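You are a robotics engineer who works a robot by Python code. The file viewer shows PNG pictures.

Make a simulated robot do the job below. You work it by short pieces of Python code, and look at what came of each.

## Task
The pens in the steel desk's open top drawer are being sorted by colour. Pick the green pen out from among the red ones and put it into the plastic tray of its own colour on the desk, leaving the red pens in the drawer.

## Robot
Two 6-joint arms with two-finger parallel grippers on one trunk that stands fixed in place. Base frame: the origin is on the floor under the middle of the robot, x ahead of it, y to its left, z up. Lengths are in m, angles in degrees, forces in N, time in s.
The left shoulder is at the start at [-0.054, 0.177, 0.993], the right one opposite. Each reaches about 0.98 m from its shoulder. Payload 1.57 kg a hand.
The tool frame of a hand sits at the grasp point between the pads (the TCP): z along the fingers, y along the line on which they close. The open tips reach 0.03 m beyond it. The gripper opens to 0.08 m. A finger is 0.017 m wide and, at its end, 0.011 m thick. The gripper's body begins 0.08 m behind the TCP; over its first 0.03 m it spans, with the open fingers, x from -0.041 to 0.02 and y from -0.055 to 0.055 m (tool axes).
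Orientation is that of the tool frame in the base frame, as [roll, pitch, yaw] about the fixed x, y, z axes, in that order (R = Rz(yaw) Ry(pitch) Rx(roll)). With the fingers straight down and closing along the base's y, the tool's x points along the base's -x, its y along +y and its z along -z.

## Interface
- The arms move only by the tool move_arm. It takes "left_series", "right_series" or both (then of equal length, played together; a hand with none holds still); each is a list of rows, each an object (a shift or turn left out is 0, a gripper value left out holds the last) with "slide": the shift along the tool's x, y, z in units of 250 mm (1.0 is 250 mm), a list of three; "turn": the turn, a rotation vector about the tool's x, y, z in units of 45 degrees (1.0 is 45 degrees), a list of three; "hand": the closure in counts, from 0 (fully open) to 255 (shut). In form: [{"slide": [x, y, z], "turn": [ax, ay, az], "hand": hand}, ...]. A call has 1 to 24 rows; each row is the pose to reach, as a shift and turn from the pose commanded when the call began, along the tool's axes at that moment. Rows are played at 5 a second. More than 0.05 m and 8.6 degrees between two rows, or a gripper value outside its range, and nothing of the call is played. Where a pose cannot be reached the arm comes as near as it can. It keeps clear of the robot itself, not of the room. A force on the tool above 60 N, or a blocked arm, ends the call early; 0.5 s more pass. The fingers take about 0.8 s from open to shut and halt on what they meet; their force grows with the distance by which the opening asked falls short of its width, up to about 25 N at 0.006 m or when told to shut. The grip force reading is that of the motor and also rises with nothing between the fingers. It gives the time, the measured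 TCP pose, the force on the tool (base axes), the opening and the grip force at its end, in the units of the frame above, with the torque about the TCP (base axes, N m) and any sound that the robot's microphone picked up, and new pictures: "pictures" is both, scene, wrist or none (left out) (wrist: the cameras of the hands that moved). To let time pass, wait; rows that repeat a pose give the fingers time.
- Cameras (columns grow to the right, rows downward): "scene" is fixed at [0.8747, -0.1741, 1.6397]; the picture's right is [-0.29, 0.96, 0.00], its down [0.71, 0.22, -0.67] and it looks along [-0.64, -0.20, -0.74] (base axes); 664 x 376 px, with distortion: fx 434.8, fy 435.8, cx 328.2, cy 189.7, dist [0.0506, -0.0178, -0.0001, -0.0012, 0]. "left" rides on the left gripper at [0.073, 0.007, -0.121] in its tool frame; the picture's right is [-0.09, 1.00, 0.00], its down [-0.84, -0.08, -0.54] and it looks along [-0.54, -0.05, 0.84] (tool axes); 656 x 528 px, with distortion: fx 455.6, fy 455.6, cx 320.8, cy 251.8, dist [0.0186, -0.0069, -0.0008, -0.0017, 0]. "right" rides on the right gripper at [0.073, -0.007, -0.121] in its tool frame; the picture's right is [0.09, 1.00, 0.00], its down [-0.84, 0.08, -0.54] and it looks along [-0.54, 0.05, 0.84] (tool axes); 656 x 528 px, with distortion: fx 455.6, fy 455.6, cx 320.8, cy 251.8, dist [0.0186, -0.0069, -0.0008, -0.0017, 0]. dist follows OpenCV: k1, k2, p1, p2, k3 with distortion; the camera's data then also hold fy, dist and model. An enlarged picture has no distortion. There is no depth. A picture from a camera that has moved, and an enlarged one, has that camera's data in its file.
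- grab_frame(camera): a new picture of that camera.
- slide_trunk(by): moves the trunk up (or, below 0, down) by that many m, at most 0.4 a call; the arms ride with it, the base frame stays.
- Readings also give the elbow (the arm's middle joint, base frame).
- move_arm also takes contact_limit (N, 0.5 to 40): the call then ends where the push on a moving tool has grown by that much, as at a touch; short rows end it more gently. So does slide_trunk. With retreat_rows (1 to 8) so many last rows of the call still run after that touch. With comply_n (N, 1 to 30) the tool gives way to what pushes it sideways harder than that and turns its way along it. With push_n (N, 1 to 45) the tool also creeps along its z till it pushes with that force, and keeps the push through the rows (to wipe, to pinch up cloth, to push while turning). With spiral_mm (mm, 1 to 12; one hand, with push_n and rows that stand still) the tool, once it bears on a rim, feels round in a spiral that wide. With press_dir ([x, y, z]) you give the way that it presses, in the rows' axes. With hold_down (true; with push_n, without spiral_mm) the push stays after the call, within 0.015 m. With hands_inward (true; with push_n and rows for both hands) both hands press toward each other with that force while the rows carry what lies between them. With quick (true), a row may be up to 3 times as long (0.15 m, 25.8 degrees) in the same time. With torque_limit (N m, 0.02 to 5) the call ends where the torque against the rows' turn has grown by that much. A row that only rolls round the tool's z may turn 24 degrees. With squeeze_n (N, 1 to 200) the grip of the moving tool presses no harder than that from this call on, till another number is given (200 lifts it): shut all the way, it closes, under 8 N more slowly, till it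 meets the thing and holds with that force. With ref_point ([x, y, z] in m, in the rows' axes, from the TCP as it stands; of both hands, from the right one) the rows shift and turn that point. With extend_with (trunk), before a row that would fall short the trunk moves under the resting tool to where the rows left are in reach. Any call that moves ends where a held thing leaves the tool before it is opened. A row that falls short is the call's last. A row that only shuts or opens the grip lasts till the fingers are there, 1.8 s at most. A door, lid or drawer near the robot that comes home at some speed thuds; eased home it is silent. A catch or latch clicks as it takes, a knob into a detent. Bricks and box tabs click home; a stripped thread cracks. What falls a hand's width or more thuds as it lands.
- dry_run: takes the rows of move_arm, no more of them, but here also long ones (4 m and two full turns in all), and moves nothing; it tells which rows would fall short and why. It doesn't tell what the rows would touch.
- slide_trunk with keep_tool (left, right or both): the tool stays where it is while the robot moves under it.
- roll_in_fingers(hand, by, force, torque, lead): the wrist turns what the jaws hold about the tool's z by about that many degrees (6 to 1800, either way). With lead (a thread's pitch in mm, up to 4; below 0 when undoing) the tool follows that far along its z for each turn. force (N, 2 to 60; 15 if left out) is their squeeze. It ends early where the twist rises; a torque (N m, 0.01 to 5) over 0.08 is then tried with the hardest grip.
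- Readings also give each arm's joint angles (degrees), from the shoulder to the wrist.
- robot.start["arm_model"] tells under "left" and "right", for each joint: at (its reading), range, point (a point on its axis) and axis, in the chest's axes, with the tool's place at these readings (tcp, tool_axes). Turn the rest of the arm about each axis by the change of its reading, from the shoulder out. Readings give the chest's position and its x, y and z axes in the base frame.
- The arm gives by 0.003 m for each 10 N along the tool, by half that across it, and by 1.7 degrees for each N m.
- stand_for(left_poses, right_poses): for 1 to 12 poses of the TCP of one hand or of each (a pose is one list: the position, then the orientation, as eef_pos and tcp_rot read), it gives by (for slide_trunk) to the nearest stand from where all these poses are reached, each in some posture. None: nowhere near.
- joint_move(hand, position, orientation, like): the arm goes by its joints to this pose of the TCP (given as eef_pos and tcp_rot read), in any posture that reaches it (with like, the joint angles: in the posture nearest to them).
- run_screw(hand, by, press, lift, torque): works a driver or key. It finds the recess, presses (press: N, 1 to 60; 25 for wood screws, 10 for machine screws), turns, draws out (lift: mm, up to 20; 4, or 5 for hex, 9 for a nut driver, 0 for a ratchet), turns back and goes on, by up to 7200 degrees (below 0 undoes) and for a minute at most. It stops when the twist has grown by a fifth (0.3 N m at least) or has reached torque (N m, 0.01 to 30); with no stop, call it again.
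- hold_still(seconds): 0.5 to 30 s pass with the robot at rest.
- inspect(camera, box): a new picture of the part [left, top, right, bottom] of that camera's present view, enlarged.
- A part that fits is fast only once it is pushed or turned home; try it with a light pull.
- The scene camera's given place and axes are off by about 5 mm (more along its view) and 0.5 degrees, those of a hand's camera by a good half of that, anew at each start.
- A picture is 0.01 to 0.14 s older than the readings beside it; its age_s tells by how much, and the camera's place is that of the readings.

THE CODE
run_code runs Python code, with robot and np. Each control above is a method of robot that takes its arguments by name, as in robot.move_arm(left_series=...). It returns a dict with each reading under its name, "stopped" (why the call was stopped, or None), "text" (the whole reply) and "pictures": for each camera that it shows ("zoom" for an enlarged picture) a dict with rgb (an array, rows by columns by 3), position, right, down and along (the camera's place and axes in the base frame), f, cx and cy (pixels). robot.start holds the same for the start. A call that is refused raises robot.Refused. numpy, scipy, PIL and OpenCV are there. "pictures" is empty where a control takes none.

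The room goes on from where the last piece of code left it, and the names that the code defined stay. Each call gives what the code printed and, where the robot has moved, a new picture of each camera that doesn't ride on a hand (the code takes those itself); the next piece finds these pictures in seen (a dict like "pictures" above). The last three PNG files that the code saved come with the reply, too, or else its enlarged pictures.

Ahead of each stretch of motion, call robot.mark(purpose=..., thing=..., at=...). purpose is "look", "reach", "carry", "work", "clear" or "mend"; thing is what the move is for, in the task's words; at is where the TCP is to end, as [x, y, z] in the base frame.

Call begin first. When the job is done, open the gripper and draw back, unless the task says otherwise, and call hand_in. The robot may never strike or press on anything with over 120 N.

Request:
begin()

```text
The code runs in /workdir/runs/start0.
clock: 0.0
left_eef_pos: [0.5782, -0.0337, 1.0845]
left_tcp_rot: [180.0, 0.0, 180.0]
left_ft_force: [0.8, 0.1, -0.1]
left_ft_torque: [0.03, 0.03, 0.0]
left_finger_gap: 0.0801
left_grip_force: 0.1
left_joint angles: [-19.9, 44.4, 0.0, 61.3, -2.8, 82.4, 20.1]
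left_elbow: [0.2045, 0.0962, 1.2048]
right_eef_pos: [0.3271, -0.3596, 1.0897]
right_tcp_rot: [-179.9, 0.0, -180.0]
right_ft_force: [-0.4, 0.9, 0.7]
right_ft_torque: [0.02, -0.03, 0.03]
right_finger_gap: 0.0799
right_grip_force: 0.0
right_joint angles: [28.8, -6.2, 0.0, 85.2, 3.9, 82.9, -29.0]
right_elbow: [-0.0385, -0.1601, 1.335]
trunk travel left (down, up): [-0.275, 0.052]
chest position: [-0.0834, 0.0004, 0.9973]
chest axes: [[0.9899, 0.0002, -0.1415], [-0.0002, 1.0, 0.0], [0.1415, 0.0, 0.9899]]
at 0 s; pictures: scene
```

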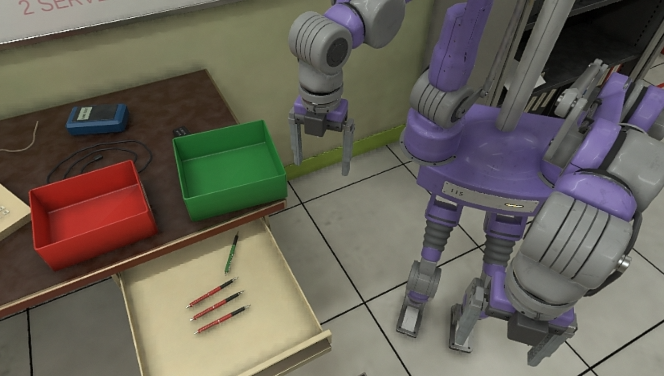

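```python
import cv2
from PIL import Image
print(robot.start.keys())
print(robot.start['text'])
print(robot.start['arm_model'])
sc=robot.start['pictures']['scene']
print({k:v for k,v in sc.items() if k!='rgb'})
z=robot.inspect(camera='scene',box=[150,210,330,350])
zp=z['pictures']['zoom']
print({k:v for k,v in zp.items() if k!='rgb'}, zp['rgb'].shape)
Image.fromarray(zp['rgb']).save('z1.png')
r=robot.grab_frame(camera='right')
rp0=r['pictures']['right']
Image.fromarray(rp0['rgb']).save('r0.png')
print({k:v for k,v in rp0.items() if k!='rgb'})
l=robot.grab_frame(camera='left')
lp0=l['pictures']['left']
Image.fromarray(lp0['rgb']).save('l0.png')
print({k:v for k,v in lp0.items() if k!='rgb'})
```

```text
dict_keys(['stopped', 'text', 'clock', 'left_eef_pos', 'left_tcp_rot', 'left_ft_force', 'left_ft_torque', 'left_finger_gap', 'left_grip_force', 'left_joint angles', 'left_elbow', 'right_eef_pos', 'right_tcp_rot', 'right_ft_force', 'right_ft_torque', 'right_finger_gap', 'right_grip_force', 'right_joint angles', 'right_elbow', 'trunk travel left (down, up)', 'chest position', 'chest axes', 'pictures', 'arm_model'])
clock: 0.0
left_eef_pos: [0.5782, -0.0337, 1.0845]
left_tcp_rot: [180.0, 0.0, 180.0]
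left_ft_force: [0.8, 0.1, -0.1]
left_ft_torque: [0.03, 0.03, 0.0]
left_finger_gap: 0.0801
left_grip_force: 0.1
left_joint angles: [-19.9, 44.4, 0.0, 61.3, -2.8, 82.4, 20.1]
left_elbow: [0.2045, 0.0962, 1.2048]
right_eef_pos: [0.3271, -0.3596, 1.0897]
right_tcp_rot: [-179.9, 0.0, -180.0]
right_ft_force: [-0.4, 0.9, 0.7]
right_ft_torque: [0.02, -0.03, 0.03]
right_finger_gap: 0.0799
right_grip_force: 0.0
right_joint angles: [28.8, -6.2, 0.0, 85.2, 3.9, 82.9, -29.0]
right_elbow: [-0.0385, -0.1601, 1.335]
trunk travel left (down, up): [-0.275, 0.052]
chest position: [-0.0834, 0.0004, 0.9973]
chest axes: [[0.9899, 0.0002, -0.1415], [-0.0002, 1.0, 0.0], [0.1415, 0.0, 0.9899]]
{'left': {'at': [-19.9, 44.38, 0.0, 61.34, -2.78, 82.35, 20.1], 'range': [[-129.0, 129.0], [-52.0, 84.0], [0.0, 0.0], [28.0, 167.0], [-164.0, 164.0], [-115.0, 115.0], [-172.0, 172.0]], 'point': [[0.03, 0.1766, -0.1619], [0.03, 0.1766, 0.0], [0.0977, 0.152, 0.0736], [0.2557, 0.0949, 0.2453], [0.5171, 0.0002, 0.3972], [0.6111, -0.0338, 0.3972], [0.6203, -0.0338, 0.3329]], 'axis': [[0.0, 0.0, 1.0], [0.0, 0.0, 0.0], [0.0, 0.0, 0.0], [0.0, 0.0, 0.0], [-0.9403, 0.3404, 0.0], [0.34, 0.9392, 0.0486], [-0.1415, 0.0, 0.9899]], 'slides': [False, False, False, False, False, False, False], 'tcp': [0.6423, -0.0338, 0.1794], 'tool_axes': [[-0.9899, -0.0002, -0.1415], [-0.0002, 1.0, -0.0001], [0.1415, 0.0, -0.9899]]}, 'right': {'at': [28.79, -6.19, 0.0, 85.16, 3.94, 82.87, -29.04], 'range': [[-129.0, 129.0], [-52.0, 84.0], [0.0, 0.0], [28.0, 167.0], [-164.0, 164.0], [-115.0, 115.0], [-172.0, 172.0]], 'point': [[0.03, -0.1766, -0.1619], [0.03, -0.1766, 0.0], [0.0203, -0.1712, 0.1024], [-0.0024, -0.1587, 0.3412], [0.2742, -0.3108, 0.3679], [0.3619, -0.3589, 0.3679], [0.3711, -0.3589, 0.3036]], 'axis': [[0.0, 0.0, -1.0], [0.0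, 0.0, 0.0], [0.0, 0.0, 0.0], [0.0, 0.0, 0.0], [0.8764, -0.4815, 0.0], [0.4804, 0.8744, 0.0687], [0.1416, 0.0, -0.9899]], 'slides': [False, False, False, False, False, False, False], 'tcp': [0.393, -0.3589, 0.1502], 'tool_axes': [[-0.9899, -0.0002, -0.1416], [-0.0002, 1.0, 0.0], [0.1416, 0.0, -0.9899]]}}
{'position': array([ 0.8747, -0.1741,  1.6397]), 'right': array([-0.2946,  0.9556,  0.    ]), 'down': array([ 0.7088,  0.2185, -0.6707]), 'along': array([-0.641 , -0.1976, -0.7417]), 'f': 434.8, 'cx': 328.2, 'cy': 189.7, 'fy': 435.8, 'dist': array([ 0.0506, -0.0178, -0.0001, -0.0012,  0.    ]), 'model': 'radial', 'age_s': 0.096}
{'position': array([ 0.8747, -0.1741,  1.6397]), 'right': array([-0.2946,  0.9556,  0.    ]), 'down': array([ 0.7088,  0.2185, -0.6707]), 'along': array([-0.641 , -0.1976, -0.7417]), 'f': 1179.8, 'cx': 568.9, 'cy': -54.5, 'age_s': 0.096} (377, 664, 3)
{'position': array([ 0.2544, -0.366 ,  1.2102]), 'right': array([-9.300e-02,  9.957e-01,  2.000e-04]), 'down': array([0.8369, 0.0781, 0.5417]), 'along': array([ 0.5393,  0.0505, -0.8406]), 'f': 455.6, 'cx': 320.8, 'cy': 251.8, 'fy': 455.6, 'dist': array([ 0.0186, -0.0069, -0.0008, -0.0017,  0.    ]), 'model': 'radial', 'age_s': 0.014}
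{'position': array([ 0.5056, -0.0267,  1.2059]), 'right': array([9.330e-02, 9.957e-01, 4.000e-04]), 'down': array([ 0.8367, -0.0786,  0.5421]), 'along': array([ 0.5397, -0.0502, -0.8403]), 'f': 455.6, 'cx': 320.8, 'cy': 251.8, 'fy': 455.6, 'dist': array([ 0.0186, -0.0069, -0.0008, -0.0017,  0.    ]), 'model': 'radial', 'age_s': 0.041}
at 0 s; pictures: z1.png, r0.png, l0.png
```

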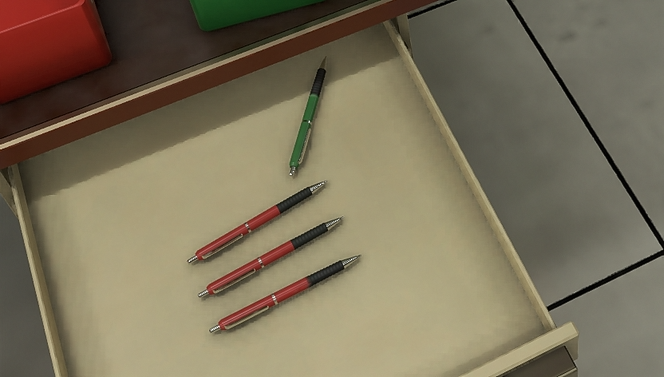

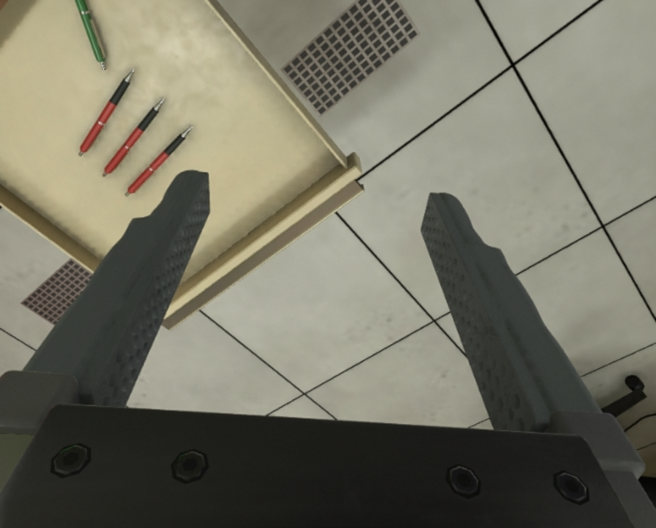

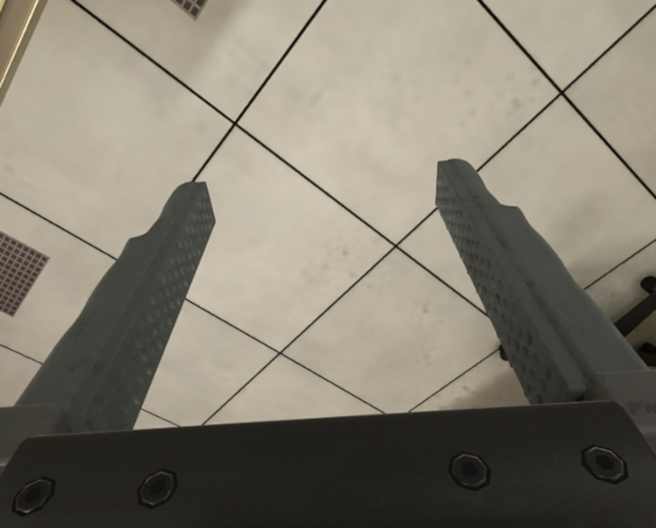

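```python
def zoom(cam,box,name):
    z=robot.inspect(camera=cam,box=box)['pictures']['zoom']
    Image.fromarray(z['rgb']).save(name)
    print(name,{k:v for k,v in z.items() if k!='rgb'},z['rgb'].shape)
    return z
zr=zoom('right',[20,0,240,200],'zr.png')
zs=zoom('scene',[170,225,290,285],'zs.png')
zt=zoom('scene',[130,105,330,235],'zt.png')
```

```text
zr.png {'position': array([ 0.2544, -0.366 ,  1.2102]), 'right': array([-9.300e-02,  9.957e-01,  2.000e-04]), 'down': array([0.8369, 0.0781, 0.5417]), 'along': array([ 0.5393,  0.0505, -0.8406]), 'f': 1208.7, 'cx': 828.9, 'cy': 663.1, 'age_s': 0.014} (527, 656, 3)
zs.png {'position': array([ 0.8747, -0.1741,  1.6397]), 'right': array([-0.2946,  0.9556,  0.    ]), 'down': array([ 0.7088,  0.2185, -0.6707]), 'along': array([-0.641 , -0.1976, -0.7417]), 'f': 2427.7, 'cx': 876.3, 'cy': -173.8, 'age_s': 0.096} (377, 664, 3)
zt.png {'position': array([ 0.8747, -0.1741,  1.6397]), 'right': array([-0.2946,  0.9556,  0.    ]), 'down': array([ 0.7088,  0.2185, -0.6707]), 'along': array([-0.641 , -0.1976, -0.7417]), 'f': 1265.0, 'cx': 614.3, 'cy': 245.2, 'age_s': 0.096} (377, 664, 3)
at 0 s; pictures: zr.png, zs.png, zt.png
```

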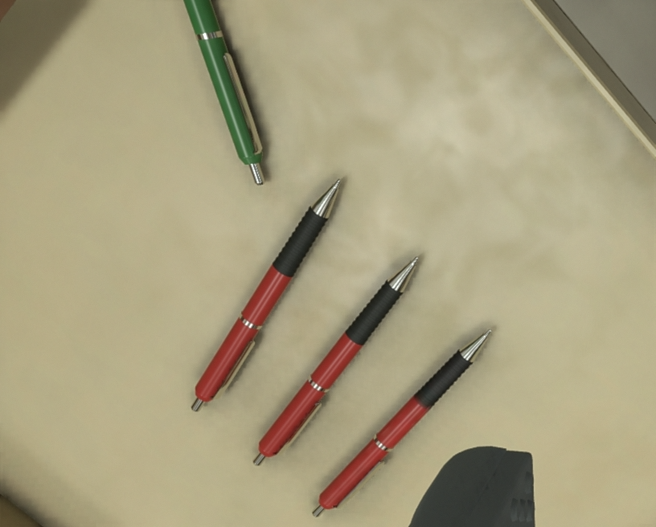

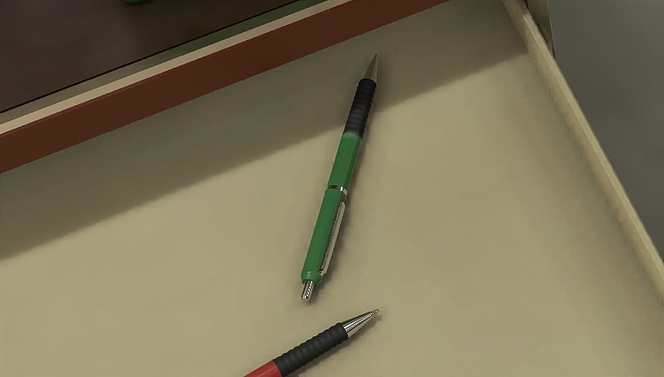

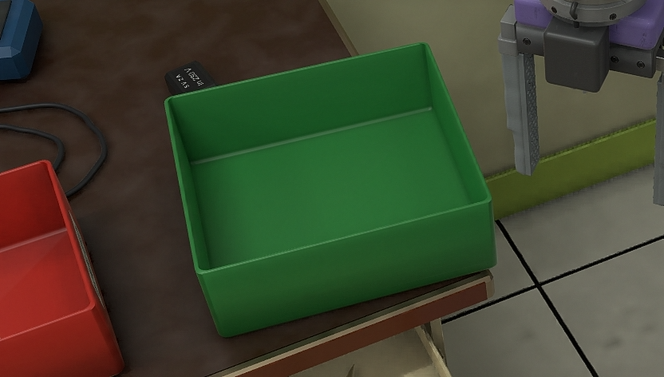

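```python
def ray(p,u,v):
    if 'dist' in p:
        K=np.array([[p['f'],0,p['cx']],[0,p.get('fy',p['f']),p['cy']],[0,0,1]])
        x,y=cv2.undistortPoints(np.array([[[u,v]]],float),K,np.array(p['dist']))[0,0]
    else:
        x,y=(u-p['cx'])/p['f'],(v-p['cy'])/p['f']
    d=np.array(p['along'])+x*np.array(p['right'])+y*np.array(p['down'])
    return np.array(p['position']),d/np.linalg.norm(d)
def tri(*rs):
    A=np.zeros((3,3));b=np.zeros(3)
    for o,d in rs:
        M=np.eye(3)-np.outer(d,d);A+=M;b+=M@o
    x=np.linalg.solve(A,b)
    return x,[float(np.linalg.norm(np.cross(x-o,d))) for o,d in rs]
def onz(p,u,v,z):
    o,d=ray(p,u,v);return o+d*(z-o[2])/d[2]
def proj(p,X):
    d=np.array(X)-p['position'];zz=d@p['along'];x=d@p['right']/zz;y=d@p['down']/zz
    if 'dist' in p:
        k1,k2,p1,p2,k3=p['dist'];r2=x*x+y*y;k=1+k1*r2+k2*r2*r2
        x,y=x*k+2*p1*x*y+p2*(r2+2*x*x),y*k+p1*(r2+2*y*y)+2*p2*x*y
    return np.array([p['cx']+p['f']*x,p['cy']+p.get('fy',p['f'])*y])
np.set_printoptions(precision=4,suppress=True)
for n,a,b in [('g click',(zs,306,299),(zr,260,183)),('g ring',(zs,337,189),(zr,210,35)),('r1 tip',(zs,380,311),(zr,340,179)),
 ('r1 click',(zp,188,262),(zr,195,409)),('r2 tip',(zp,343,218),(zr,417,257)),('r2 click',(zp,198,296),(zr,256,463)),('r3 tip',(zp,360,256),(zr,492,329)),('r3 click',(zp,210,331),(zr,315,515)),
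 ('drawer front corner',(sc,329,331),(rp0,355,153))]:
    print(n,*tri(ray(*a),ray(*b)))
```

```text
g click [ 0.3859 -0.6017  0.6565] [0.00014899365514206643, 0.0001489936551422264]
g ring [ 0.3289 -0.6117  0.6608] [0.0008895070738161941, 0.0008895070738163239]
r1 tip [ 0.3811 -0.5669  0.6557] [0.00019811778783119987, 0.00019811778783108963]
r1 click [ 0.4946 -0.6514  0.6543] [0.001037190472584306, 0.0010371904725844584]
r2 tip [ 0.412  -0.5372  0.654 ] [0.0001640122855874583, 0.0001640122855876878]
r2 click [ 0.5208 -0.627   0.6535] [0.0009608199062543295, 0.0009608199062542198]
r3 tip [ 0.4423 -0.5062  0.6529] [0.00029059596763583067, 0.000290595967635615]
r3 click [ 0.5467 -0.6012  0.6539] [0.000595977159887346, 0.0005959771598873151]
drawer front corner [ 0.4544 -0.3029  0.6635] [0.001288991254651208, 0.0012889912546512087]
at 0 s; pictures: none, as the robot has not moved
```

```python
print('tip',onz(zs,377,54,.656),'click',onz(zs,306,299,.656),'ring',onz(zs,337,189,.656))
za=zoom('scene',[270,300,370,370],'za.png')
zb=zoom('right',[300,120,400,220],'zb.png')
zc=zoom('scene',[220,170,320,250],'zc.png')
```

```text
tip [ 0.2464 -0.6309  0.656 ] click [ 0.3856 -0.6021  0.656 ] ring [ 0.326  -0.6148  0.656 ]
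za.png {'position': array([ 0.8747, -0.1741,  1.6397]), 'right': array([-0.2946,  0.9556,  0.    ]), 'down': array([ 0.7088,  0.2185, -0.6707]), 'along': array([-0.641 , -0.1976, -0.7417]), 'f': 2377.4, 'cx': 376.3, 'cy': -599.2, 'age_s': 0.096} (377, 664, 3)
zb.png {'position': array([ 0.2544, -0.366 ,  1.2102]), 'right': array([-0.093 ,  0.9957,  0.0002]), 'down': array([0.8369, 0.0781, 0.5417]), 'along': array([ 0.5393,  0.0505, -0.8406]), 'f': 2410.2, 'cx': 173.5, 'cy': 695.6, 'age_s': 0.014} (527, 656, 3)
zc.png {'position': array([ 0.8747, -0.1741,  1.6397]), 'right': array([-0.2946,  0.9556,  0.    ]), 'down': array([ 0.7088,  0.2185, -0.6707]), 'along': array([-0.641 , -0.1976, -0.7417]), 'f': 2053.5, 'cx': 605.6, 'cy': 92.7, 'age_s': 0.096} (377, 664, 3)
at 0 s; pictures: za.png, zb.png, zc.png
```

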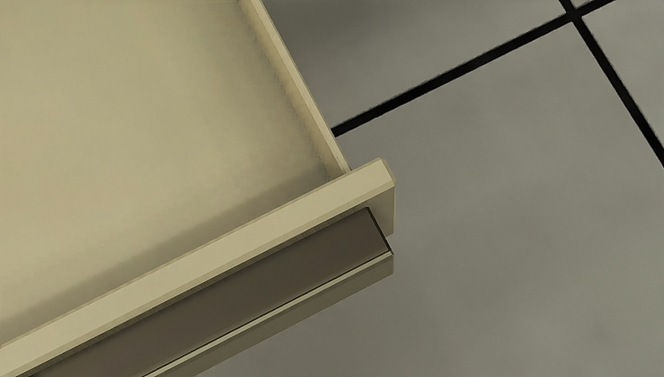

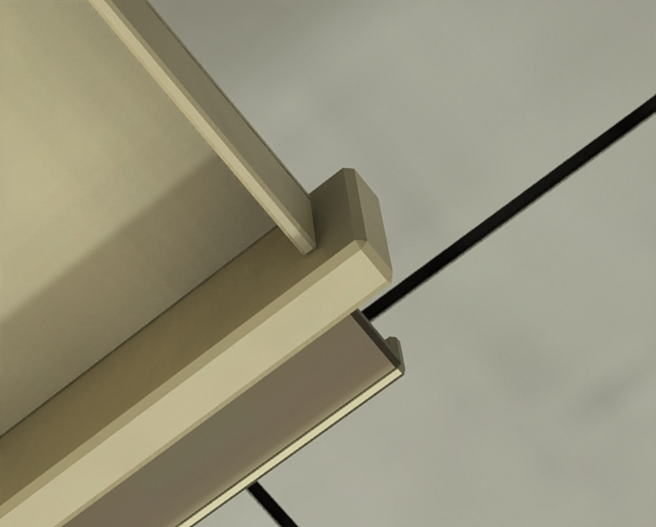

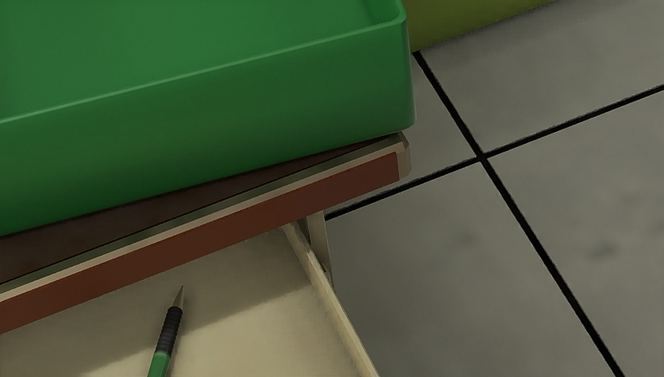

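```python
print(tri(ray(za,382,160),ray(zb,361,243)))
print(tri(ray(za,393,181),ray(zb,388,279)))
print(tri(ray(za,393,254),ray(zb,403,372)))
for zz in (0.70,0.71,0.72):
    print(zz,'wall top',onz(zb,307,250,zz),onz(rp0,208,0,zz),onz(za,250,0,zz),onz(zc,290,228,zz), 'other wall',onz(sc,120,277,zz),onz(sc,142,375,zz))
for zz in (0.74,0.75,0.76,0.77):
    print(zz,'desk edge top',onz(zc,402,140,zz),onz(zc,0,292,zz),onz(sc,0,306,zz),'far corner',onz(sc,206,69,zz))
    print('   tray bottom front', onz(zt,222,337,zz),onz(zt,494,266,zz),'inner back',onz(zt,190,162,zz+.003),onz(zt,431,109,zz+.003))
for zz in (0.81,0.82,0.83,0.84,0.85,.86):
    print(zz,'rim',[onz(zt,*a,zz) for a in [(199,272),(490,201),(426,43),(166,99)]])
```

```text
(array([ 0.4617, -0.3012,  0.6877]), [0.0021228537959798593, 0.0021228537959799526])
(array([ 0.4695, -0.2939,  0.6887]), [0.002061608989180646, 0.0020616089891806575])
(array([ 0.496 , -0.2859,  0.681 ]), [0.0021070627788841514, 0.0021070627788841723])
0.7 wall top [ 0.4602 -0.3165  0.7   ] [ 0.3007 -0.472   0.7   ] [ 0.4138 -0.3735  0.7   ] [ 0.2182 -0.5688  0.7   ] other wall [ 0.486  -0.8251  0.7   ] [ 0.672  -0.6414  0.7   ]
0.71 wall top [ 0.4561 -0.3175  0.71  ] [ 0.2998 -0.4699  0.71  ] [ 0.4187 -0.3714  0.71  ] [ 0.2252 -0.5646  0.71  ] other wall [ 0.4901 -0.8182  0.71  ] [ 0.6742 -0.6364  0.71  ]
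0.72 wall top [ 0.4521 -0.3185  0.72  ] [ 0.2989 -0.4679  0.72  ] [ 0.4236 -0.3693  0.72  ] [ 0.2322 -0.5604  0.72  ] other wall [ 0.4942 -0.8113  0.72  ] [ 0.6763 -0.6315  0.72  ]
0.74 desk edge top [ 0.1671 -0.5155  0.74  ] [ 0.3335 -0.6851  0.74  ] [ 0.639  -1.0021  0.74  ] far corner [-0.3417 -1.0196  0.74  ]
   tray bottom front [ 0.3076 -0.7183  0.74  ] [ 0.156  -0.5146  0.74  ] inner back [ 0.1178 -0.8586  0.743 ] [-0.0289 -0.6557  0.743 ]
0.75 desk edge top [ 0.175  -0.5117  0.75  ] [ 0.3395 -0.6794  0.75  ] [ 0.6416 -0.9929  0.75  ] far corner [-0.3282 -1.0102  0.75  ]
   tray bottom front [ 0.3139 -0.7123  0.75  ] [ 0.1639 -0.5108  0.75  ] inner back [ 0.1263 -0.8509  0.753 ] [-0.0188 -0.6504  0.753 ]
0.76 desk edge top [ 0.1829 -0.5079  0.76  ] [ 0.3455 -0.6737  0.76  ] [ 0.6442 -0.9837  0.76  ] far corner [-0.3146 -1.0008  0.76  ]
   tray bottom front [ 0.3202 -0.7062  0.76  ] [ 0.1719 -0.507   0.76  ] inner back [ 0.1347 -0.8433  0.763 ] [-0.0087 -0.645   0.763 ]
0.77 desk edge top [ 0.1907 -0.5041  0.77  ] [ 0.3515 -0.668   0.77  ] [ 0.6469 -0.9745  0.77  ] far corner [-0.3011 -0.9914  0.77  ]
   tray bottom front [ 0.3265 -0.7002  0.77  ] [ 0.1799 -0.5033  0.77  ] inner back [ 0.1432 -0.8357  0.773 ] [ 0.0013 -0.6396  0.773 ]
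0.81 rim [array([ 0.2938, -0.7303,  0.81  ]), array([ 0.1391, -0.5196,  0.81  ]), array([-0.0543, -0.6642,  0.81  ]), array([ 0.1021, -0.8755,  0.81  ])]
0.82 rim [array([ 0.3008, -0.7236,  0.82  ]), array([ 0.1479, -0.5155,  0.82  ]), array([-0.0431, -0.6583,  0.82  ]), array([ 0.1114, -0.8671,  0.82  ])]
0.83 rim [array([ 0.3078, -0.7169,  0.83  ]), array([ 0.1568, -0.5113,  0.83  ]), array([-0.0319, -0.6524,  0.83  ]), array([ 0.1207, -0.8586,  0.83  ])]
0.84 rim [array([ 0.3148, -0.7101,  0.84  ]), array([ 0.1657, -0.5071,  0.84  ]), array([-0.0207, -0.6465,  0.84  ]), array([ 0.13  , -0.8502,  0.84  ])]
0.85 rim [array([ 0.3218, -0.7034,  0.85  ]), array([ 0.1745, -0.503 ,  0.85  ]), array([-0.0095, -0.6405,  0.85  ]), array([ 0.1393, -0.8417,  0.85  ])]
0.86 rim [array([ 0.3288, -0.6967,  0.86  ]), array([ 0.1834, -0.4988,  0.86  ]), array([ 0.0017, -0.6346,  0.86  ]), array([ 0.1486, -0.8333,  0.86  ])]
at 0 s; pictures: none, as the robot has not moved
```

```python
zd=zoom('right',[0,0,110,88],'zd.png')
ze=zoom('scene',[0,150,220,330],'ze.png')
```

```text
zd.png {'position': array([ 0.2544, -0.366 ,  1.2102]), 'right': array([-0.093 ,  0.9957,  0.0002]), 'down': array([0.8369, 0.0781, 0.5417]), 'along': array([ 0.5393,  0.0505, -0.8406]), 'f': 2748.6, 'cx': 1911.5, 'cy': 1502.9, 'age_s': 0.014} (527, 656, 3)
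ze.png {'position': array([ 0.8747, -0.1741,  1.6397]), 'right': array([-0.2946,  0.9556,  0.    ]), 'down': array([ 0.7088,  0.2185, -0.6707]), 'along': array([-0.641 , -0.1976, -0.7417]), 'f': 918.6, 'cx': 702.3, 'cy': 83.3, 'age_s': 0.096} (377, 664, 3)
at 0 s; pictures: zd.png, ze.png
```

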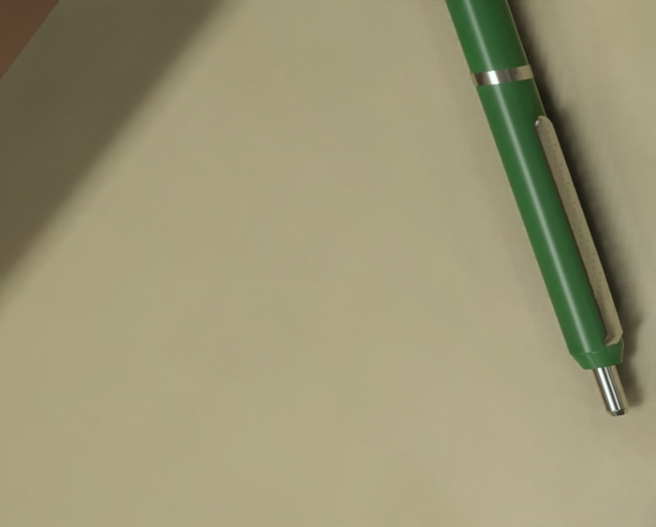

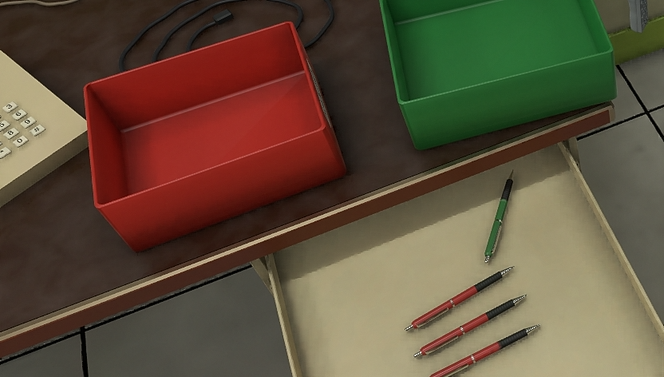

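```python
o1,d1=ray(zs,0,173);_,d2=ray(zs,447,0);n1=np.cross(d1,d2)
for uv in [(62,0),(0,82)]:
    o,d=ray(zd,*uv);t=((o1-o)@n1)/(d@n1);print(o+t*d)
e=np.cross(n1,[0,0,1]);e/=np.linalg.norm(e);print(e)
nrm=np.array([0.717,0.697,0]);tt=np.array([0.697,-0.717,0])
for nme,P in [('tip',[.2464,-.6309,0]),('ring',[.326,-.6148,0]),('click',[.3856,-.6021,0]),('edge',o+t*d)]:
    print(nme,np.dot(P,nrm),np.dot(P,tt))
for zz in (.71,.72,.73,.74,.75,.76):
    print(zz,[np.round((onz(zs,*a,zz)@nrm),4) for a in [(0,173),(0,133),(0,124),(0,112)]])
```

```text
[ 0.3164 -0.6508  0.7212]
[ 0.3292 -0.6637  0.7212]
[ 0.7024 -0.7117  0.    ]
tip -0.2630685 0.6240961
ring -0.19477359999999996 0.6680336
click -0.14318849999999997 0.7004689
edge -0.22659336360866286 0.7052906581494228
0.71 [np.float64(-0.2348), np.float64(-0.2569), np.float64(-0.262), np.float64(-0.2688)]
0.72 [np.float64(-0.2268), np.float64(-0.2487), np.float64(-0.2537), np.float64(-0.2604)]
0.73 [np.float64(-0.2188), np.float64(-0.2405), np.float64(-0.2455), np.float64(-0.2521)]
0.74 [np.float64(-0.2109), np.float64(-0.2323), np.float64(-0.2372), np.float64(-0.2438)]
0.75 [np.float64(-0.2029), np.float64(-0.2241), np.float64(-0.2289), np.float64(-0.2355)]
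0.76 [np.float64(-0.1949), np.float64(-0.2159), np.float64(-0.2207), np.float64(-0.2271)]
at 0 s; pictures: none, as the robot has not moved
```

```python
zh=zoom('scene',[260,70,390,185],'zh.png')
zi=zoom('scene',[430,250,620,376],'zi.png')
zj=zoom('right',[130,140,530,330],'zj.png')
```

```text
zh.png {'position': array([ 0.8747, -0.1741,  1.6397]), 'right': array([-0.2946,  0.9556,  0.    ]), 'down': array([ 0.7088,  0.2185, -0.6707]), 'along': array([-0.641 , -0.1976, -0.7417]), 'f': 1433.1, 'cx': 342.3, 'cy': 392.2, 'age_s': 0.096} (377, 664, 3)
zi.png {'position': array([ 0.8747, -0.1741,  1.6397]), 'right': array([-0.2946,  0.9556,  0.    ]), 'down': array([ 0.7088,  0.2185, -0.6707]), 'along': array([-0.641 , -0.1976, -0.7417]), 'f': 1312.0, 'cx': -253.2, 'cy': -178.6, 'age_s': 0.096} (377, 664, 3)
zj.png {'position': array([ 0.2544, -0.366 ,  1.2102]), 'right': array([-0.093 ,  0.9957,  0.0002]), 'down': array([0.8369, 0.0781, 0.5417]), 'along': array([ 0.5393,  0.0505, -0.8406]), 'f': 749.5, 'cx': 312.1, 'cy': 291.1, 'age_s': 0.014} (527, 656, 3)
at 0 s; pictures: zh.png, zi.png, zj.png
```

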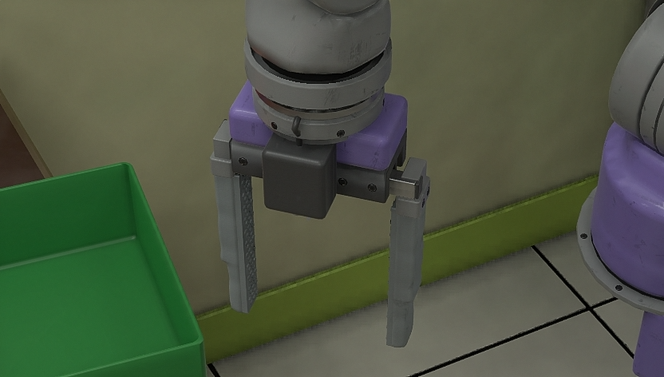

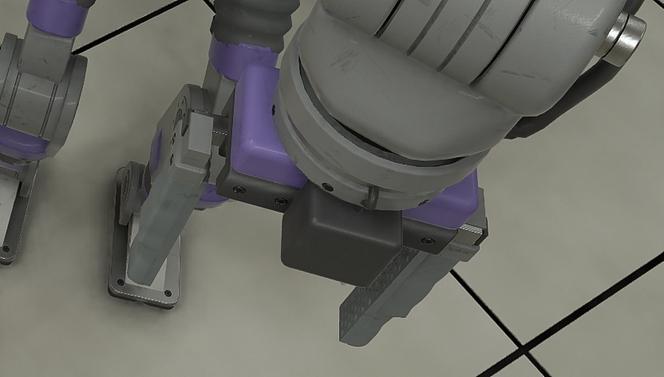

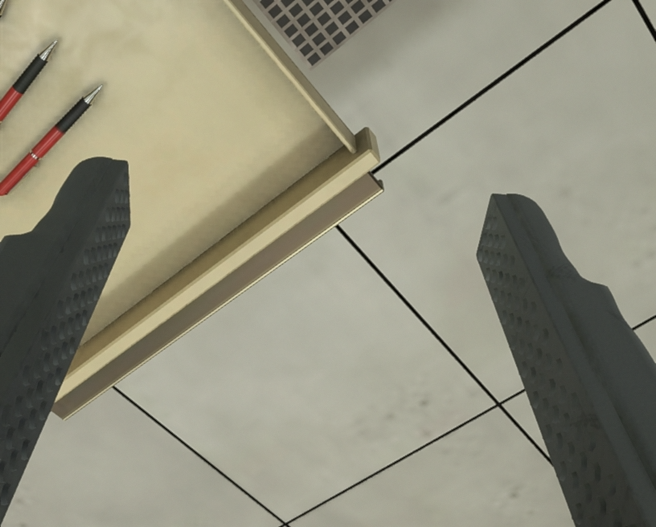

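```python
from scipy.spatial.transform import Rotation as Rot, Slerp
def Rof(rpy): return Rot.from_euler('xyz',rpy,degrees=True).as_matrix()
P0=np.array(robot.start['right_eef_pos']);R0=Rof(robot.start['right_tcp_rot'])
for uv,y in [((127,161),-.04),((130,225),-.04),((492,194),.04),((476,256),.04)]:
    o,d=ray(zj,*uv);o=R0.T@(o-P0);d=R0.T@d
    print(uv,o+d*(y-o[1])/d[1], o+d*(0.03-o[2])/d[2])
for x,y in [(-.0085,-.04),(.0085,-.04),(-.0085,.04),(.0085,.04)]:
    print(x,y,proj(zh,P0+R0@np.array([x,y,.03])),proj(zj,P0+R0@np.array([x,y,.03])))
def Rg(yaw,tilt):
    a=np.radians(yaw);t=np.radians(tilt)
    u=np.array([np.cos(a),np.sin(a),0]);y=np.array([-np.sin(a),np.cos(a),0])
    z=-np.cos(t)*np.array([0,0,1.])-np.sin(t)*u
    return np.column_stack([np.cross(y,z),y,z])
def rows_for(Pc,Rc,poses):
    out=[]
    for P,R,h in poses:
        row={'slide':[float(v) for v in Rc.T@(np.array(P)-Pc)/0.25],'turn':[float(v) for v in Rot.from_matrix(Rc.T@R).as_rotvec(degrees=True)/45]}
        if h is not None: row['hand']=int(round(h))
        out.append(row)
    return out
RG=Rg(11.7,22)
G=np.array([0.317,-0.6165,0.656])
Ppre=G-RG[:,2]*(0.03+0.085)
print(Ppre,Rot.from_matrix(RG).as_euler('xyz',degrees=True))
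def bez(pts,s):
    pts=[np.array(p,float) for p in pts]
    while len(pts)>1: pts=[a+(b-a)*s for a,b in zip(pts[:-1],pts[1:])]
    return pts[0]
def path(pts,n,ease=lambda t:0.5-0.5*np.cos(np.pi*t)):
    ss=np.linspace(0,1,400);C=np.array([bez(pts,s) for s in ss]);L=np.r_[0,np.cumsum(np.linalg.norm(np.diff(C,axis=0),axis=1))]
    fr=[ease((i+1)/n) for i in range(n)]
    return [bez(pts,np.interp(f*L[-1],L,ss)) for f in fr],fr
pp,fr=path([P0,P0+np.array([.04,-.13,-.05]),Ppre-RG[:,2]*0.14,Ppre],18)
sl=Slerp([0,1],Rot.from_matrix([R0,RG]))
poses=[(p,sl(min(1,f*1.15)).as_matrix(),150*min(1,f*1.15)) for p,f in zip(pp,fr)]
for p,R,h in poses: print(p,round(p@nrm,3),round((p+R@[.073,-.007,-.121])@nrm,3))
rows=rows_for(P0,R0,poses)
print(robot.dry_run(right_series=rows+rows_for(P0,R0,[(G-RG[:,2]*0.028,RG,None),(G+[.06,.04,.26],RG,None),([.16,-.675,.92],RG,None),([.16,-.675,.79],RG,None)]))['text'])
```

```text
(127, 161) [ 0.0055 -0.04    0.0301] [ 0.0056 -0.04    0.03  ]
(130, 225) [-0.0101 -0.04    0.0303] [-0.0099 -0.0399  0.03  ]
(492, 194) [0.0049 0.04   0.0305] [0.0052 0.0398 0.03  ]
(476, 256) [-0.0113  0.04    0.0311] [-0.0107  0.0397  0.03  ]
-0.0085 -0.04 [243.2055 318.0557] [129.3789 219.2378]
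0.0085 -0.04 [253.1399 298.2518] [126.3029 148.1966]
-0.0085 0.04 [377.4416 347.9109] [479.4743 247.7549]
0.0085 0.04 [385.7735 327.3266] [496.1038 180.1186]
[ 0.3592 -0.6078  0.7626] [-180.   -22.  -168.3]
[ 0.328  -0.3626  1.0885] -0.018 -0.074
[ 0.3307 -0.3714  1.0849] -0.022 -0.078
[ 0.3352 -0.3855  1.0783] -0.028 -0.083
[ 0.3411 -0.4041  1.0684] -0.037 -0.09
[ 0.3482 -0.4262  1.0546] -0.047 -0.099
[ 0.3559 -0.4507  1.0366] -0.059 -0.108
[ 0.3637 -0.4762  1.0145] -0.071 -0.117
[ 0.3709 -0.5016  0.9886] -0.084 -0.126
[ 0.3768 -0.5257  0.9597] -0.096 -0.135
[ 0.3808 -0.5474  0.9287] -0.109 -0.144
[ 0.3825 -0.5661  0.8969] -0.12 -0.152
[ 0.3818 -0.581   0.8656] -0.131 -0.159
[ 0.3787 -0.5921  0.8365] -0.141 -0.166
[ 0.374  -0.5996  0.811 ] -0.15 -0.172
[ 0.3686 -0.6041  0.7902] -0.157 -0.179
[ 0.3638 -0.6065  0.775 ] -0.162 -0.185
[ 0.3604 -0.6075  0.7657] -0.165 -0.188
[ 0.3592 -0.6078  0.7626] -0.166 -0.189
every row is in reach
at 0 s; pictures: scene
```

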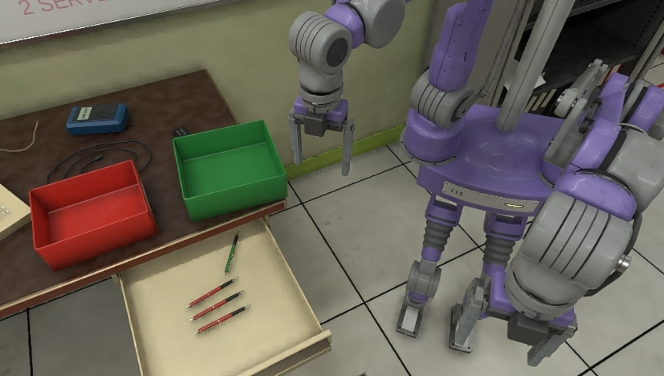

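```python
robot.mark(purpose='reach',thing='green pen',at=[float(v) for v in G-RG[:,2]*0.028])
res=robot.move_arm(right_series=rows,pictures='wrist')
print(res['text'])
Pc,Rc=Ppre.copy(),RG.copy()
rp1=res['pictures']['right'];Image.fromarray(rp1['rgb']).save('r1.png')
print([proj(rp1,X) for X in ([.2464,-.6309,.656],[.326,-.6148,.656],[.3856,-.6021,.656])])
```

```text
clock: 4.1
left_eef_pos: [0.5782, -0.0337, 1.0845]
left_tcp_rot: [180.0, 0.0, 180.0]
left_ft_force: [1.0, 0.0, 0.2]
left_ft_torque: [0.01, -0.01, 0.01]
left_finger_gap: 0.0801
left_grip_force: 0.1
left_joint angles: [-19.9, 44.4, 0.0, 61.4, -2.8, 82.3, 20.1]
left_elbow: [0.2045, 0.0962, 1.2048]
right_eef_pos: [0.3589, -0.607, 0.7632]
right_tcp_rot: [179.9, -22.0, -168.3]
right_ft_force: [-0.1, 0.0, 0.8]
right_ft_torque: [0.04, 0.0, 0.0]
right_finger_gap: 0.0321
right_grip_force: 0.1
right_joint angles: [40.0, 52.5, 0.0, 121.5, -12.1, 97.4, -52.2]
right_elbow: [0.1834, -0.3498, 1.1681]
right joints allow a turn about the tool's z of: [220.0, -120.0]
trunk travel left (down, up): [-0.275, 0.052]
chest position: [-0.0834, 0.0004, 0.9973]
chest axes: [[0.9899, 0.0, -0.1415], [0.0, 1.0, 0.0], [0.1415, 0.0, 0.9899]]
[array([333.0851, -30.0759]), array([318.3587, 141.6148]), array([309.5738, 255.7811])]
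at 4 s; pictures: scene, r1.png
```

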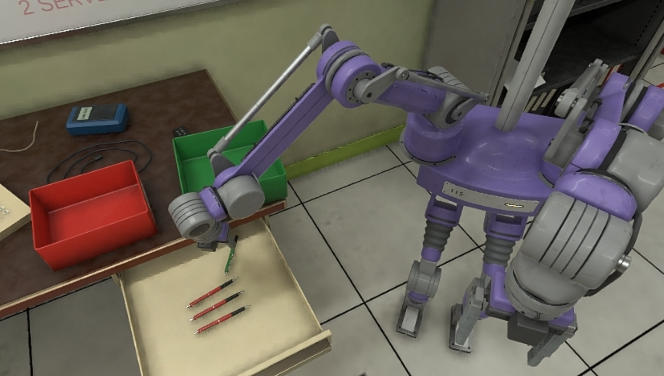

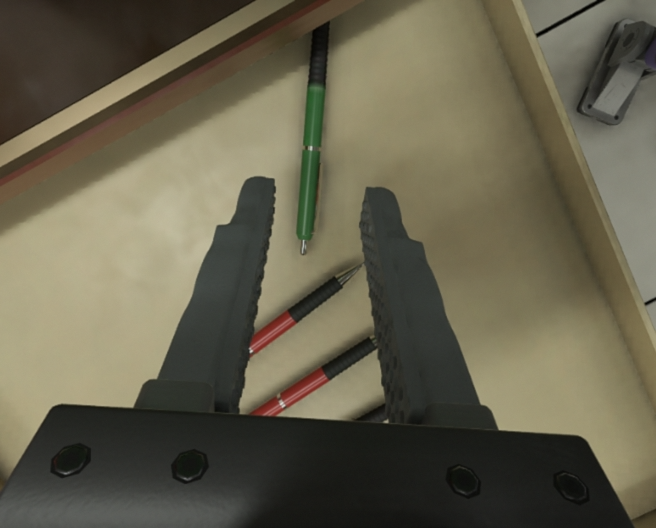

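```python
zk=zoom('right',[200,70,440,290],'zk.png')
zl=zoom('right',[0,0,380,220],'zl.png')
```

```text
zk.png {'position': array([ 0.3387, -0.618 ,  0.9006]), 'right': array([-0.2862,  0.9576,  0.0325]), 'down': array([0.9425, 0.2753, 0.1897]), 'along': array([ 0.1727,  0.085 , -0.9813]), 'f': 1095.4, 'cx': 329.4, 'cy': 435.3, 'age_s': 0.035} (527, 656, 3)
zl.png {'position': array([ 0.3387, -0.618 ,  0.9006]), 'right': array([-0.2862,  0.9576,  0.0325]), 'down': array([0.9425, 0.2753, 0.1897]), 'along': array([ 0.1727,  0.085 , -0.9813]), 'f': 793.9, 'cx': 552.7, 'cy': 483.5, 'age_s': 0.035} (527, 656, 3)
at 4 s; pictures: zk.png, zl.png
```

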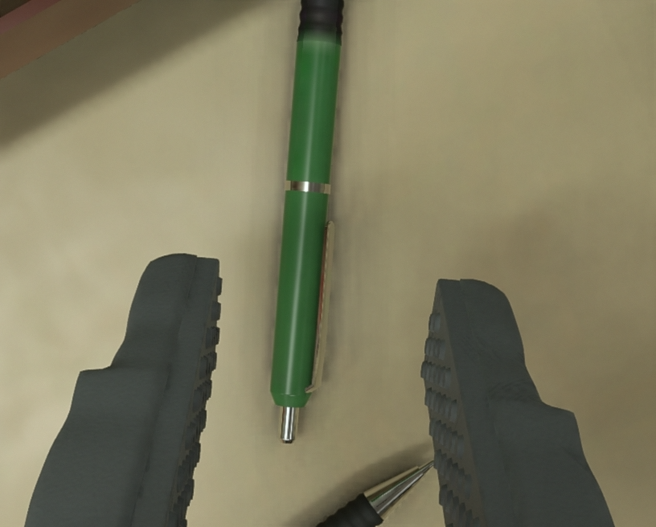

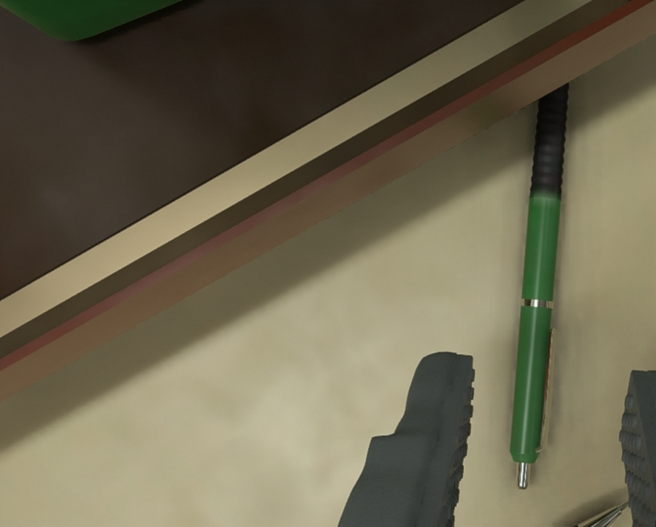

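```python
for n,a,b,c in [('click',(zs,306,298),(zd,618,412),(zk,288,442)),('ring',(zs,337,190),(zd,503,77),(zk,308,187)),('r1tip',(zs,380,311),(zr,340,179),(zk,436,460))]:
    print(n,'all',tri(ray(*a),ray(*b),ray(*c)));print('  rr',tri(ray(*b),ray(*c)));print('  sr',tri(ray(*a),ray(*c)))
for zz in (.652,.655,.658):
    a=onz(zk,319,40,zz);b=onz(zk,308,187,zz);c=onz(zk,288,442,zz)
    print(zz,a,b,c,np.degrees(np.arctan2(*(c-a)[[1,0]])),'diam',np.linalg.norm(onz(zk,286,186,zz)-onz(zk,331,189,zz)),'len',np.linalg.norm(c-b), np.linalg.norm(onz(zd,618,412,zz)-onz(zd,503,77,zz)))
# desk edge lower line
for uv in [(656,34),(0,405)]:
    o,d=ray(zl,*uv);t=((o1-o)@n1)/(d@n1);print('edge low',o+t*d,(o+t*d)@nrm)
_,d1=ray(zs,0,112);_,d2=ray(zs,300,0);n2=np.cross(d1,d2)
for uv in [(524,0),(0,299)]:
    o,d=ray(zl,*uv);t=((o1-o)@n2)/(d@n2);print('desk top',o+t*d,(o+t*d)@nrm)
print('tray corner',tri(ray(zl,72,41),ray(zt,224,337)))
Pm=np.array(res['right_eef_pos']);Rm=Rof(res['right_tcp_rot'])
for uv in [(219,260),(439,279)]:
    o,d=ray(zk,*uv);o=Rm.T@(o-Pm);d=Rm.T@d
    print(uv,o+d*(0.03-o[2])/d[2])
```

```text
click all (array([ 0.3857, -0.6035,  0.6546]), [0.0014355100200643654, 0.0013610159026185792, 0.0018526168377984238])
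  rr (array([ 0.3876, -0.605 ,  0.6484]), [0.0002852322445971532, 0.00028523224459716886])
  sr (array([ 0.3852, -0.6041,  0.6547]), [0.0014886939479638553, 0.0014886939479637558])
ring all (array([ 0.3292, -0.6147,  0.6568]), [0.0020890604987498914, 0.0018727634863609783, 0.0026350994242292747])
  rr (array([ 0.3305, -0.6169,  0.6481]), [0.0005199348308929187, 0.0005199348308928291])
  sr (array([ 0.3289, -0.6154,  0.6577]), [0.0021622685583254095, 0.002162268558325642])
r1tip all (array([ 0.3808, -0.5691,  0.652 ]), [0.0018196318847867447, 0.0013230252527135784, 0.001833313251677093])
  rr (array([ 0.3824, -0.57  ,  0.6476]), [0.0005579043428183087, 0.0005579043428183428])
  sr (array([ 0.3801, -0.5696,  0.6515]), [0.0016599989858174541, 0.0016599989858174125])
0.652 [ 0.2997 -0.6235  0.652 ] [ 0.3301 -0.6171  0.652 ] [ 0.3866 -0.6052  0.652 ] 11.911573255062233 diam 0.009982429186627503 len 0.05775130074933799 0.057785929481222575
0.655 [ 0.3002 -0.6235  0.655 ] [ 0.3302 -0.6171  0.655 ] [ 0.3861 -0.6054  0.655 ] 11.91157325506217 diam 0.009861965439403476 len 0.057054382397576 0.057475363754881374
0.658 [ 0.3006 -0.6234  0.658 ] [ 0.3303 -0.6171  0.658 ] [ 0.3855 -0.6055  0.658 ] 11.911573255062175 diam 0.009741501692179461 len 0.05635746404581407 0.057164798028540145
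edge low [ 0.2717 -0.609   0.7182] -0.22962589830117483
edge low [ 0.3882 -0.7262  0.7189] -0.2277914587476441
desk top [ 0.2836 -0.6345  0.7459] -0.23890122387272933
desk top [ 0.3611 -0.7124  0.7474] -0.23767067834938926
tray corner (array([ 0.3143, -0.708 ,  0.7507]), [0.001870288414651239, 0.0018702884146513281])
(219, 260) [ 0.0049 -0.0171  0.03  ]
(439, 279) [0.005  0.0155 0.03  ]
at 4 s; pictures: none, as the robot has not moved
```

```python
from scipy.optimize import least_squares
# observations: (cam key, picture, u, v)
pts={
'gclick':[('s',zs,306,298),('r0',zd,618,412),('r1',zk,288,442)],
'gring':[('s',zs,337,191),('r0',zd,503,75),('r1',zk,308,187)],
'r1tip':[('s',zs,380,311),('r0',zr,340,179),('r1',zk,436,460)],
'r1click':[('s',zp,188,262),('r0',zr,195,409)],
'r2tip':[('s',zp,343,218),('r0',zr,417,257)],
'r2click':[('s',zp,198,296),('r0',zr,256,463)],
'r3tip':[('s',zp,360,256),('r0',zr,492,329)],
'r3click':[('s',zp,210,331),('r0',zr,315,515)],
'r2ring':[('s',zp,261,263),('r0',zr,317,387),('r1',rp1,281.5,401)],
'c1':[('s',za,382,160),('r0',zb,361,243)],
'c2':[('s',za,393,181),('r0',zb,388,279)],
'c3':[('s',za,393,254),('r0',zb,403,372)],
'tray':[('s',zt,224,337),('r1',zl,72,41)],
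}
print('floor',onz(rp0,512.5,65,0),proj(sc,onz(rp0,512.5,65,0)),onz(rp0,434,320,0),onz(za,575,14,0))
names=list(pts)
X0=np.array([tri(*[ray(p,u,v) for _,p,u,v in pts[n]])[0] for n in names])
RT={'r0':R0,'r1':Rm};PT={'r0':P0,'r1':Pm}
def corr(key,p,x):
    q=dict(p)
    if key=='s': dR=Rot.from_rotvec(x[3:6]).as_matrix();dp=x[0:3]
    else: dR=Rot.from_rotvec(RT[key]@x[9:12]).as_matrix();dp=RT[key]@x[6:9]
    q['position']=p['position']+dp
    for k in('right','down','along'): q[k]=dR@p[k]
    return q
def resid(x):
    r=list(x[0:3]/.004)+list(x[3:6]/np.radians(.4))+list(x[6:9]/.0022)+list(x[9:12]/np.radians(.22))+[(x[12]-.008)/.001,x[13]/.001]
    X=x[14:].reshape(-1,3)
    for n,Xi in zip(names,X):
        for key,p,u,v in pts[n]:
            q=corr(key,p,x);dist=np.linalg.norm(Xi-q['position'])
            r+=list((proj(q,Xi)-[u,v])/p['f']*dist/(.0008 if n!='tray' else .003))
    w,c=x[12],x[13]
    for key,tk,p,uv,T,s in [('r0','r0',zj,(127,161),(c+w,-.0403,.03),.0005),('r0','r0',zj,(130,225),(c-w,-.0403,.03),.0005),('r0','r0',zj,(492,194),(c+w,.0403,.03),.0005),('r0','r0',zj,(476,256),(c-w,.0403,.03),.0005),
        ('s','r0',zh,(247,313),(c-w,-.0403,.03),.0015),('s','r0',zh,(257,294),(c+w,-.0403,.03),.0015),('s','r0',zh,(387,344),(c-w,.0403,.03),.0015)]:
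        q=corr(key,p,x);Xi=PT[tk]+RT[tk]@np.array(T);dist=np.linalg.norm(Xi-q['position'])
        r+=list((proj(q,Xi)-uv)/p['f']*dist/s)
    return np.array(r)
sol=least_squares(resid,np.r_[np.zeros(12),.008,0,X0.ravel()],x_scale=0.001)
xs=sol.x;sd=np.sqrt(np.diag(np.linalg.inv(sol.jac.T@sol.jac)))
print(sol.cost,len(sol.fun),xs[:3],np.degrees(xs[3:6]),xs[6:9],np.degrees(xs[9:12]),xs[12:14])
for n,Xi,s in zip(names,xs[14:].reshape(-1,3),sd[14:].reshape(-1,3)): print(n,Xi,s)
```

```text
floor [0.4357 0.1313 0.    ] [457.6893 453.7106] [1.2766 0.1274 0.    ] [ 0.0092 -0.2841  0.    ]
9.3103115439671 88 [-0.0014 -0.004  -0.0038] [ 0.1787 -0.0865  0.1516] [ 0.0027 -0.0001 -0.0019] [-0.0039  0.095  -0.0896] [ 0.008  -0.0004]
gclick [ 0.3854 -0.6054  0.6483] [0.001  0.0007 0.0024]
gring [ 0.3276 -0.6173  0.6484] [0.001  0.0007 0.0026]
r1tip [ 0.3803 -0.5703  0.6468] [0.001  0.0007 0.0022]
r1click [ 0.4952 -0.6548  0.6468] [0.0012 0.0011 0.0027]
r2tip [ 0.4116 -0.5403  0.6452] [0.0012 0.001  0.0025]
r2click [ 0.5216 -0.63    0.6463] [0.0012 0.0011 0.0026]
r3tip [ 0.4423 -0.5087  0.6448] [0.0012 0.001  0.0024]
r3click [ 0.5476 -0.6038  0.6472] [0.0013 0.0011 0.0025]
r2ring [ 0.4768 -0.5922  0.648 ] [0.0012 0.0008 0.0021]
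c1 [ 0.4613 -0.3017  0.6823] [0.0014 0.0012 0.0022]
c2 [ 0.4692 -0.2944  0.6834] [0.0014 0.0012 0.0022]
c3 [ 0.4958 -0.2862  0.6761] [0.0015 0.0012 0.0022]
tray [ 0.3096 -0.7176  0.7349] [0.0034 0.0053 0.0092]
at 4 s; pictures: none, as the robot has not moved
```

```python
G=np.array([0.3165,-0.6199,0.6455])   # middle of the finger ends at the grasp
Pg=G-RG[:,2]*0.03
Pn=Pg-RG[:,2]*0.009
robot.mark(purpose='reach',thing='green pen',at=[float(v) for v in Pg])
pp,fr=path([Pc,Pn-RG[:,2]*0.05,Pn],7)
res=robot.move_arm(right_series=rows_for(Pc,Rc,[(p,RG,None) for p in pp]),pictures='wrist')
print(Pn);print('\n'.join(l for l in res['text'].split('\n') if not l.startswith('left')))
Pc=Pn.copy()
rp2=res['pictures']['right'];Image.fromarray(rp2['rgb']).save('r2.png')
zm=zoom('right',[200,130,440,370],'zm.png')
zn=zoom('scene',[170,225,290,285],'zn.png')
```

```text
[ 0.3308 -0.6169  0.6817]
clock: 6.0
right_eef_pos: [0.3306, -0.6161, 0.6806]
right_tcp_rot: [179.9, -22.0, -168.3]
right_ft_force: [0.2, -0.9, 0.1]
right_ft_torque: [0.01, -0.02, -0.02]
right_finger_gap: 0.0321
right_grip_force: 0.1
right_joint angles: [41.6, 60.4, 0.0, 131.5, -12.3, 97.0, -53.8]
right_elbow: [0.1914, -0.3759, 1.1266]
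right joints allow a turn about the tool's z of: [220.0, -110.0]
trunk travel left (down, up): [-0.275, 0.052]
chest position: [-0.0834, 0.0004, 0.9973]
chest axes: [[0.9899, 0.0, -0.1414], [0.0, 1.0, 0.0], [0.1414, 0.0, 0.9899]]
zm.png {'position': array([ 0.3093, -0.6271,  0.8207]), 'right': array([-0.2862,  0.9576,  0.0325]), 'down': array([0.9425, 0.2753, 0.1891]), 'along': array([ 0.1721,  0.0848, -0.9814]), 'f': 1002.2, 'cx': 329.3, 'cy': 267.4, 'age_s': 0.022} (527, 656, 3)
zn.png {'position': array([ 0.8747, -0.1741,  1.6397]), 'right': array([-0.2946,  0.9556,  0.    ]), 'down': array([ 0.7088,  0.2185, -0.6707]), 'along': array([-0.641 , -0.1976, -0.7417]), 'f': 2427.7, 'cx': 876.3, 'cy': -173.8, 'age_s': 0.104} (377, 664, 3)
at 6 s; pictures: scene, r2.png, zm.png, zn.png
```

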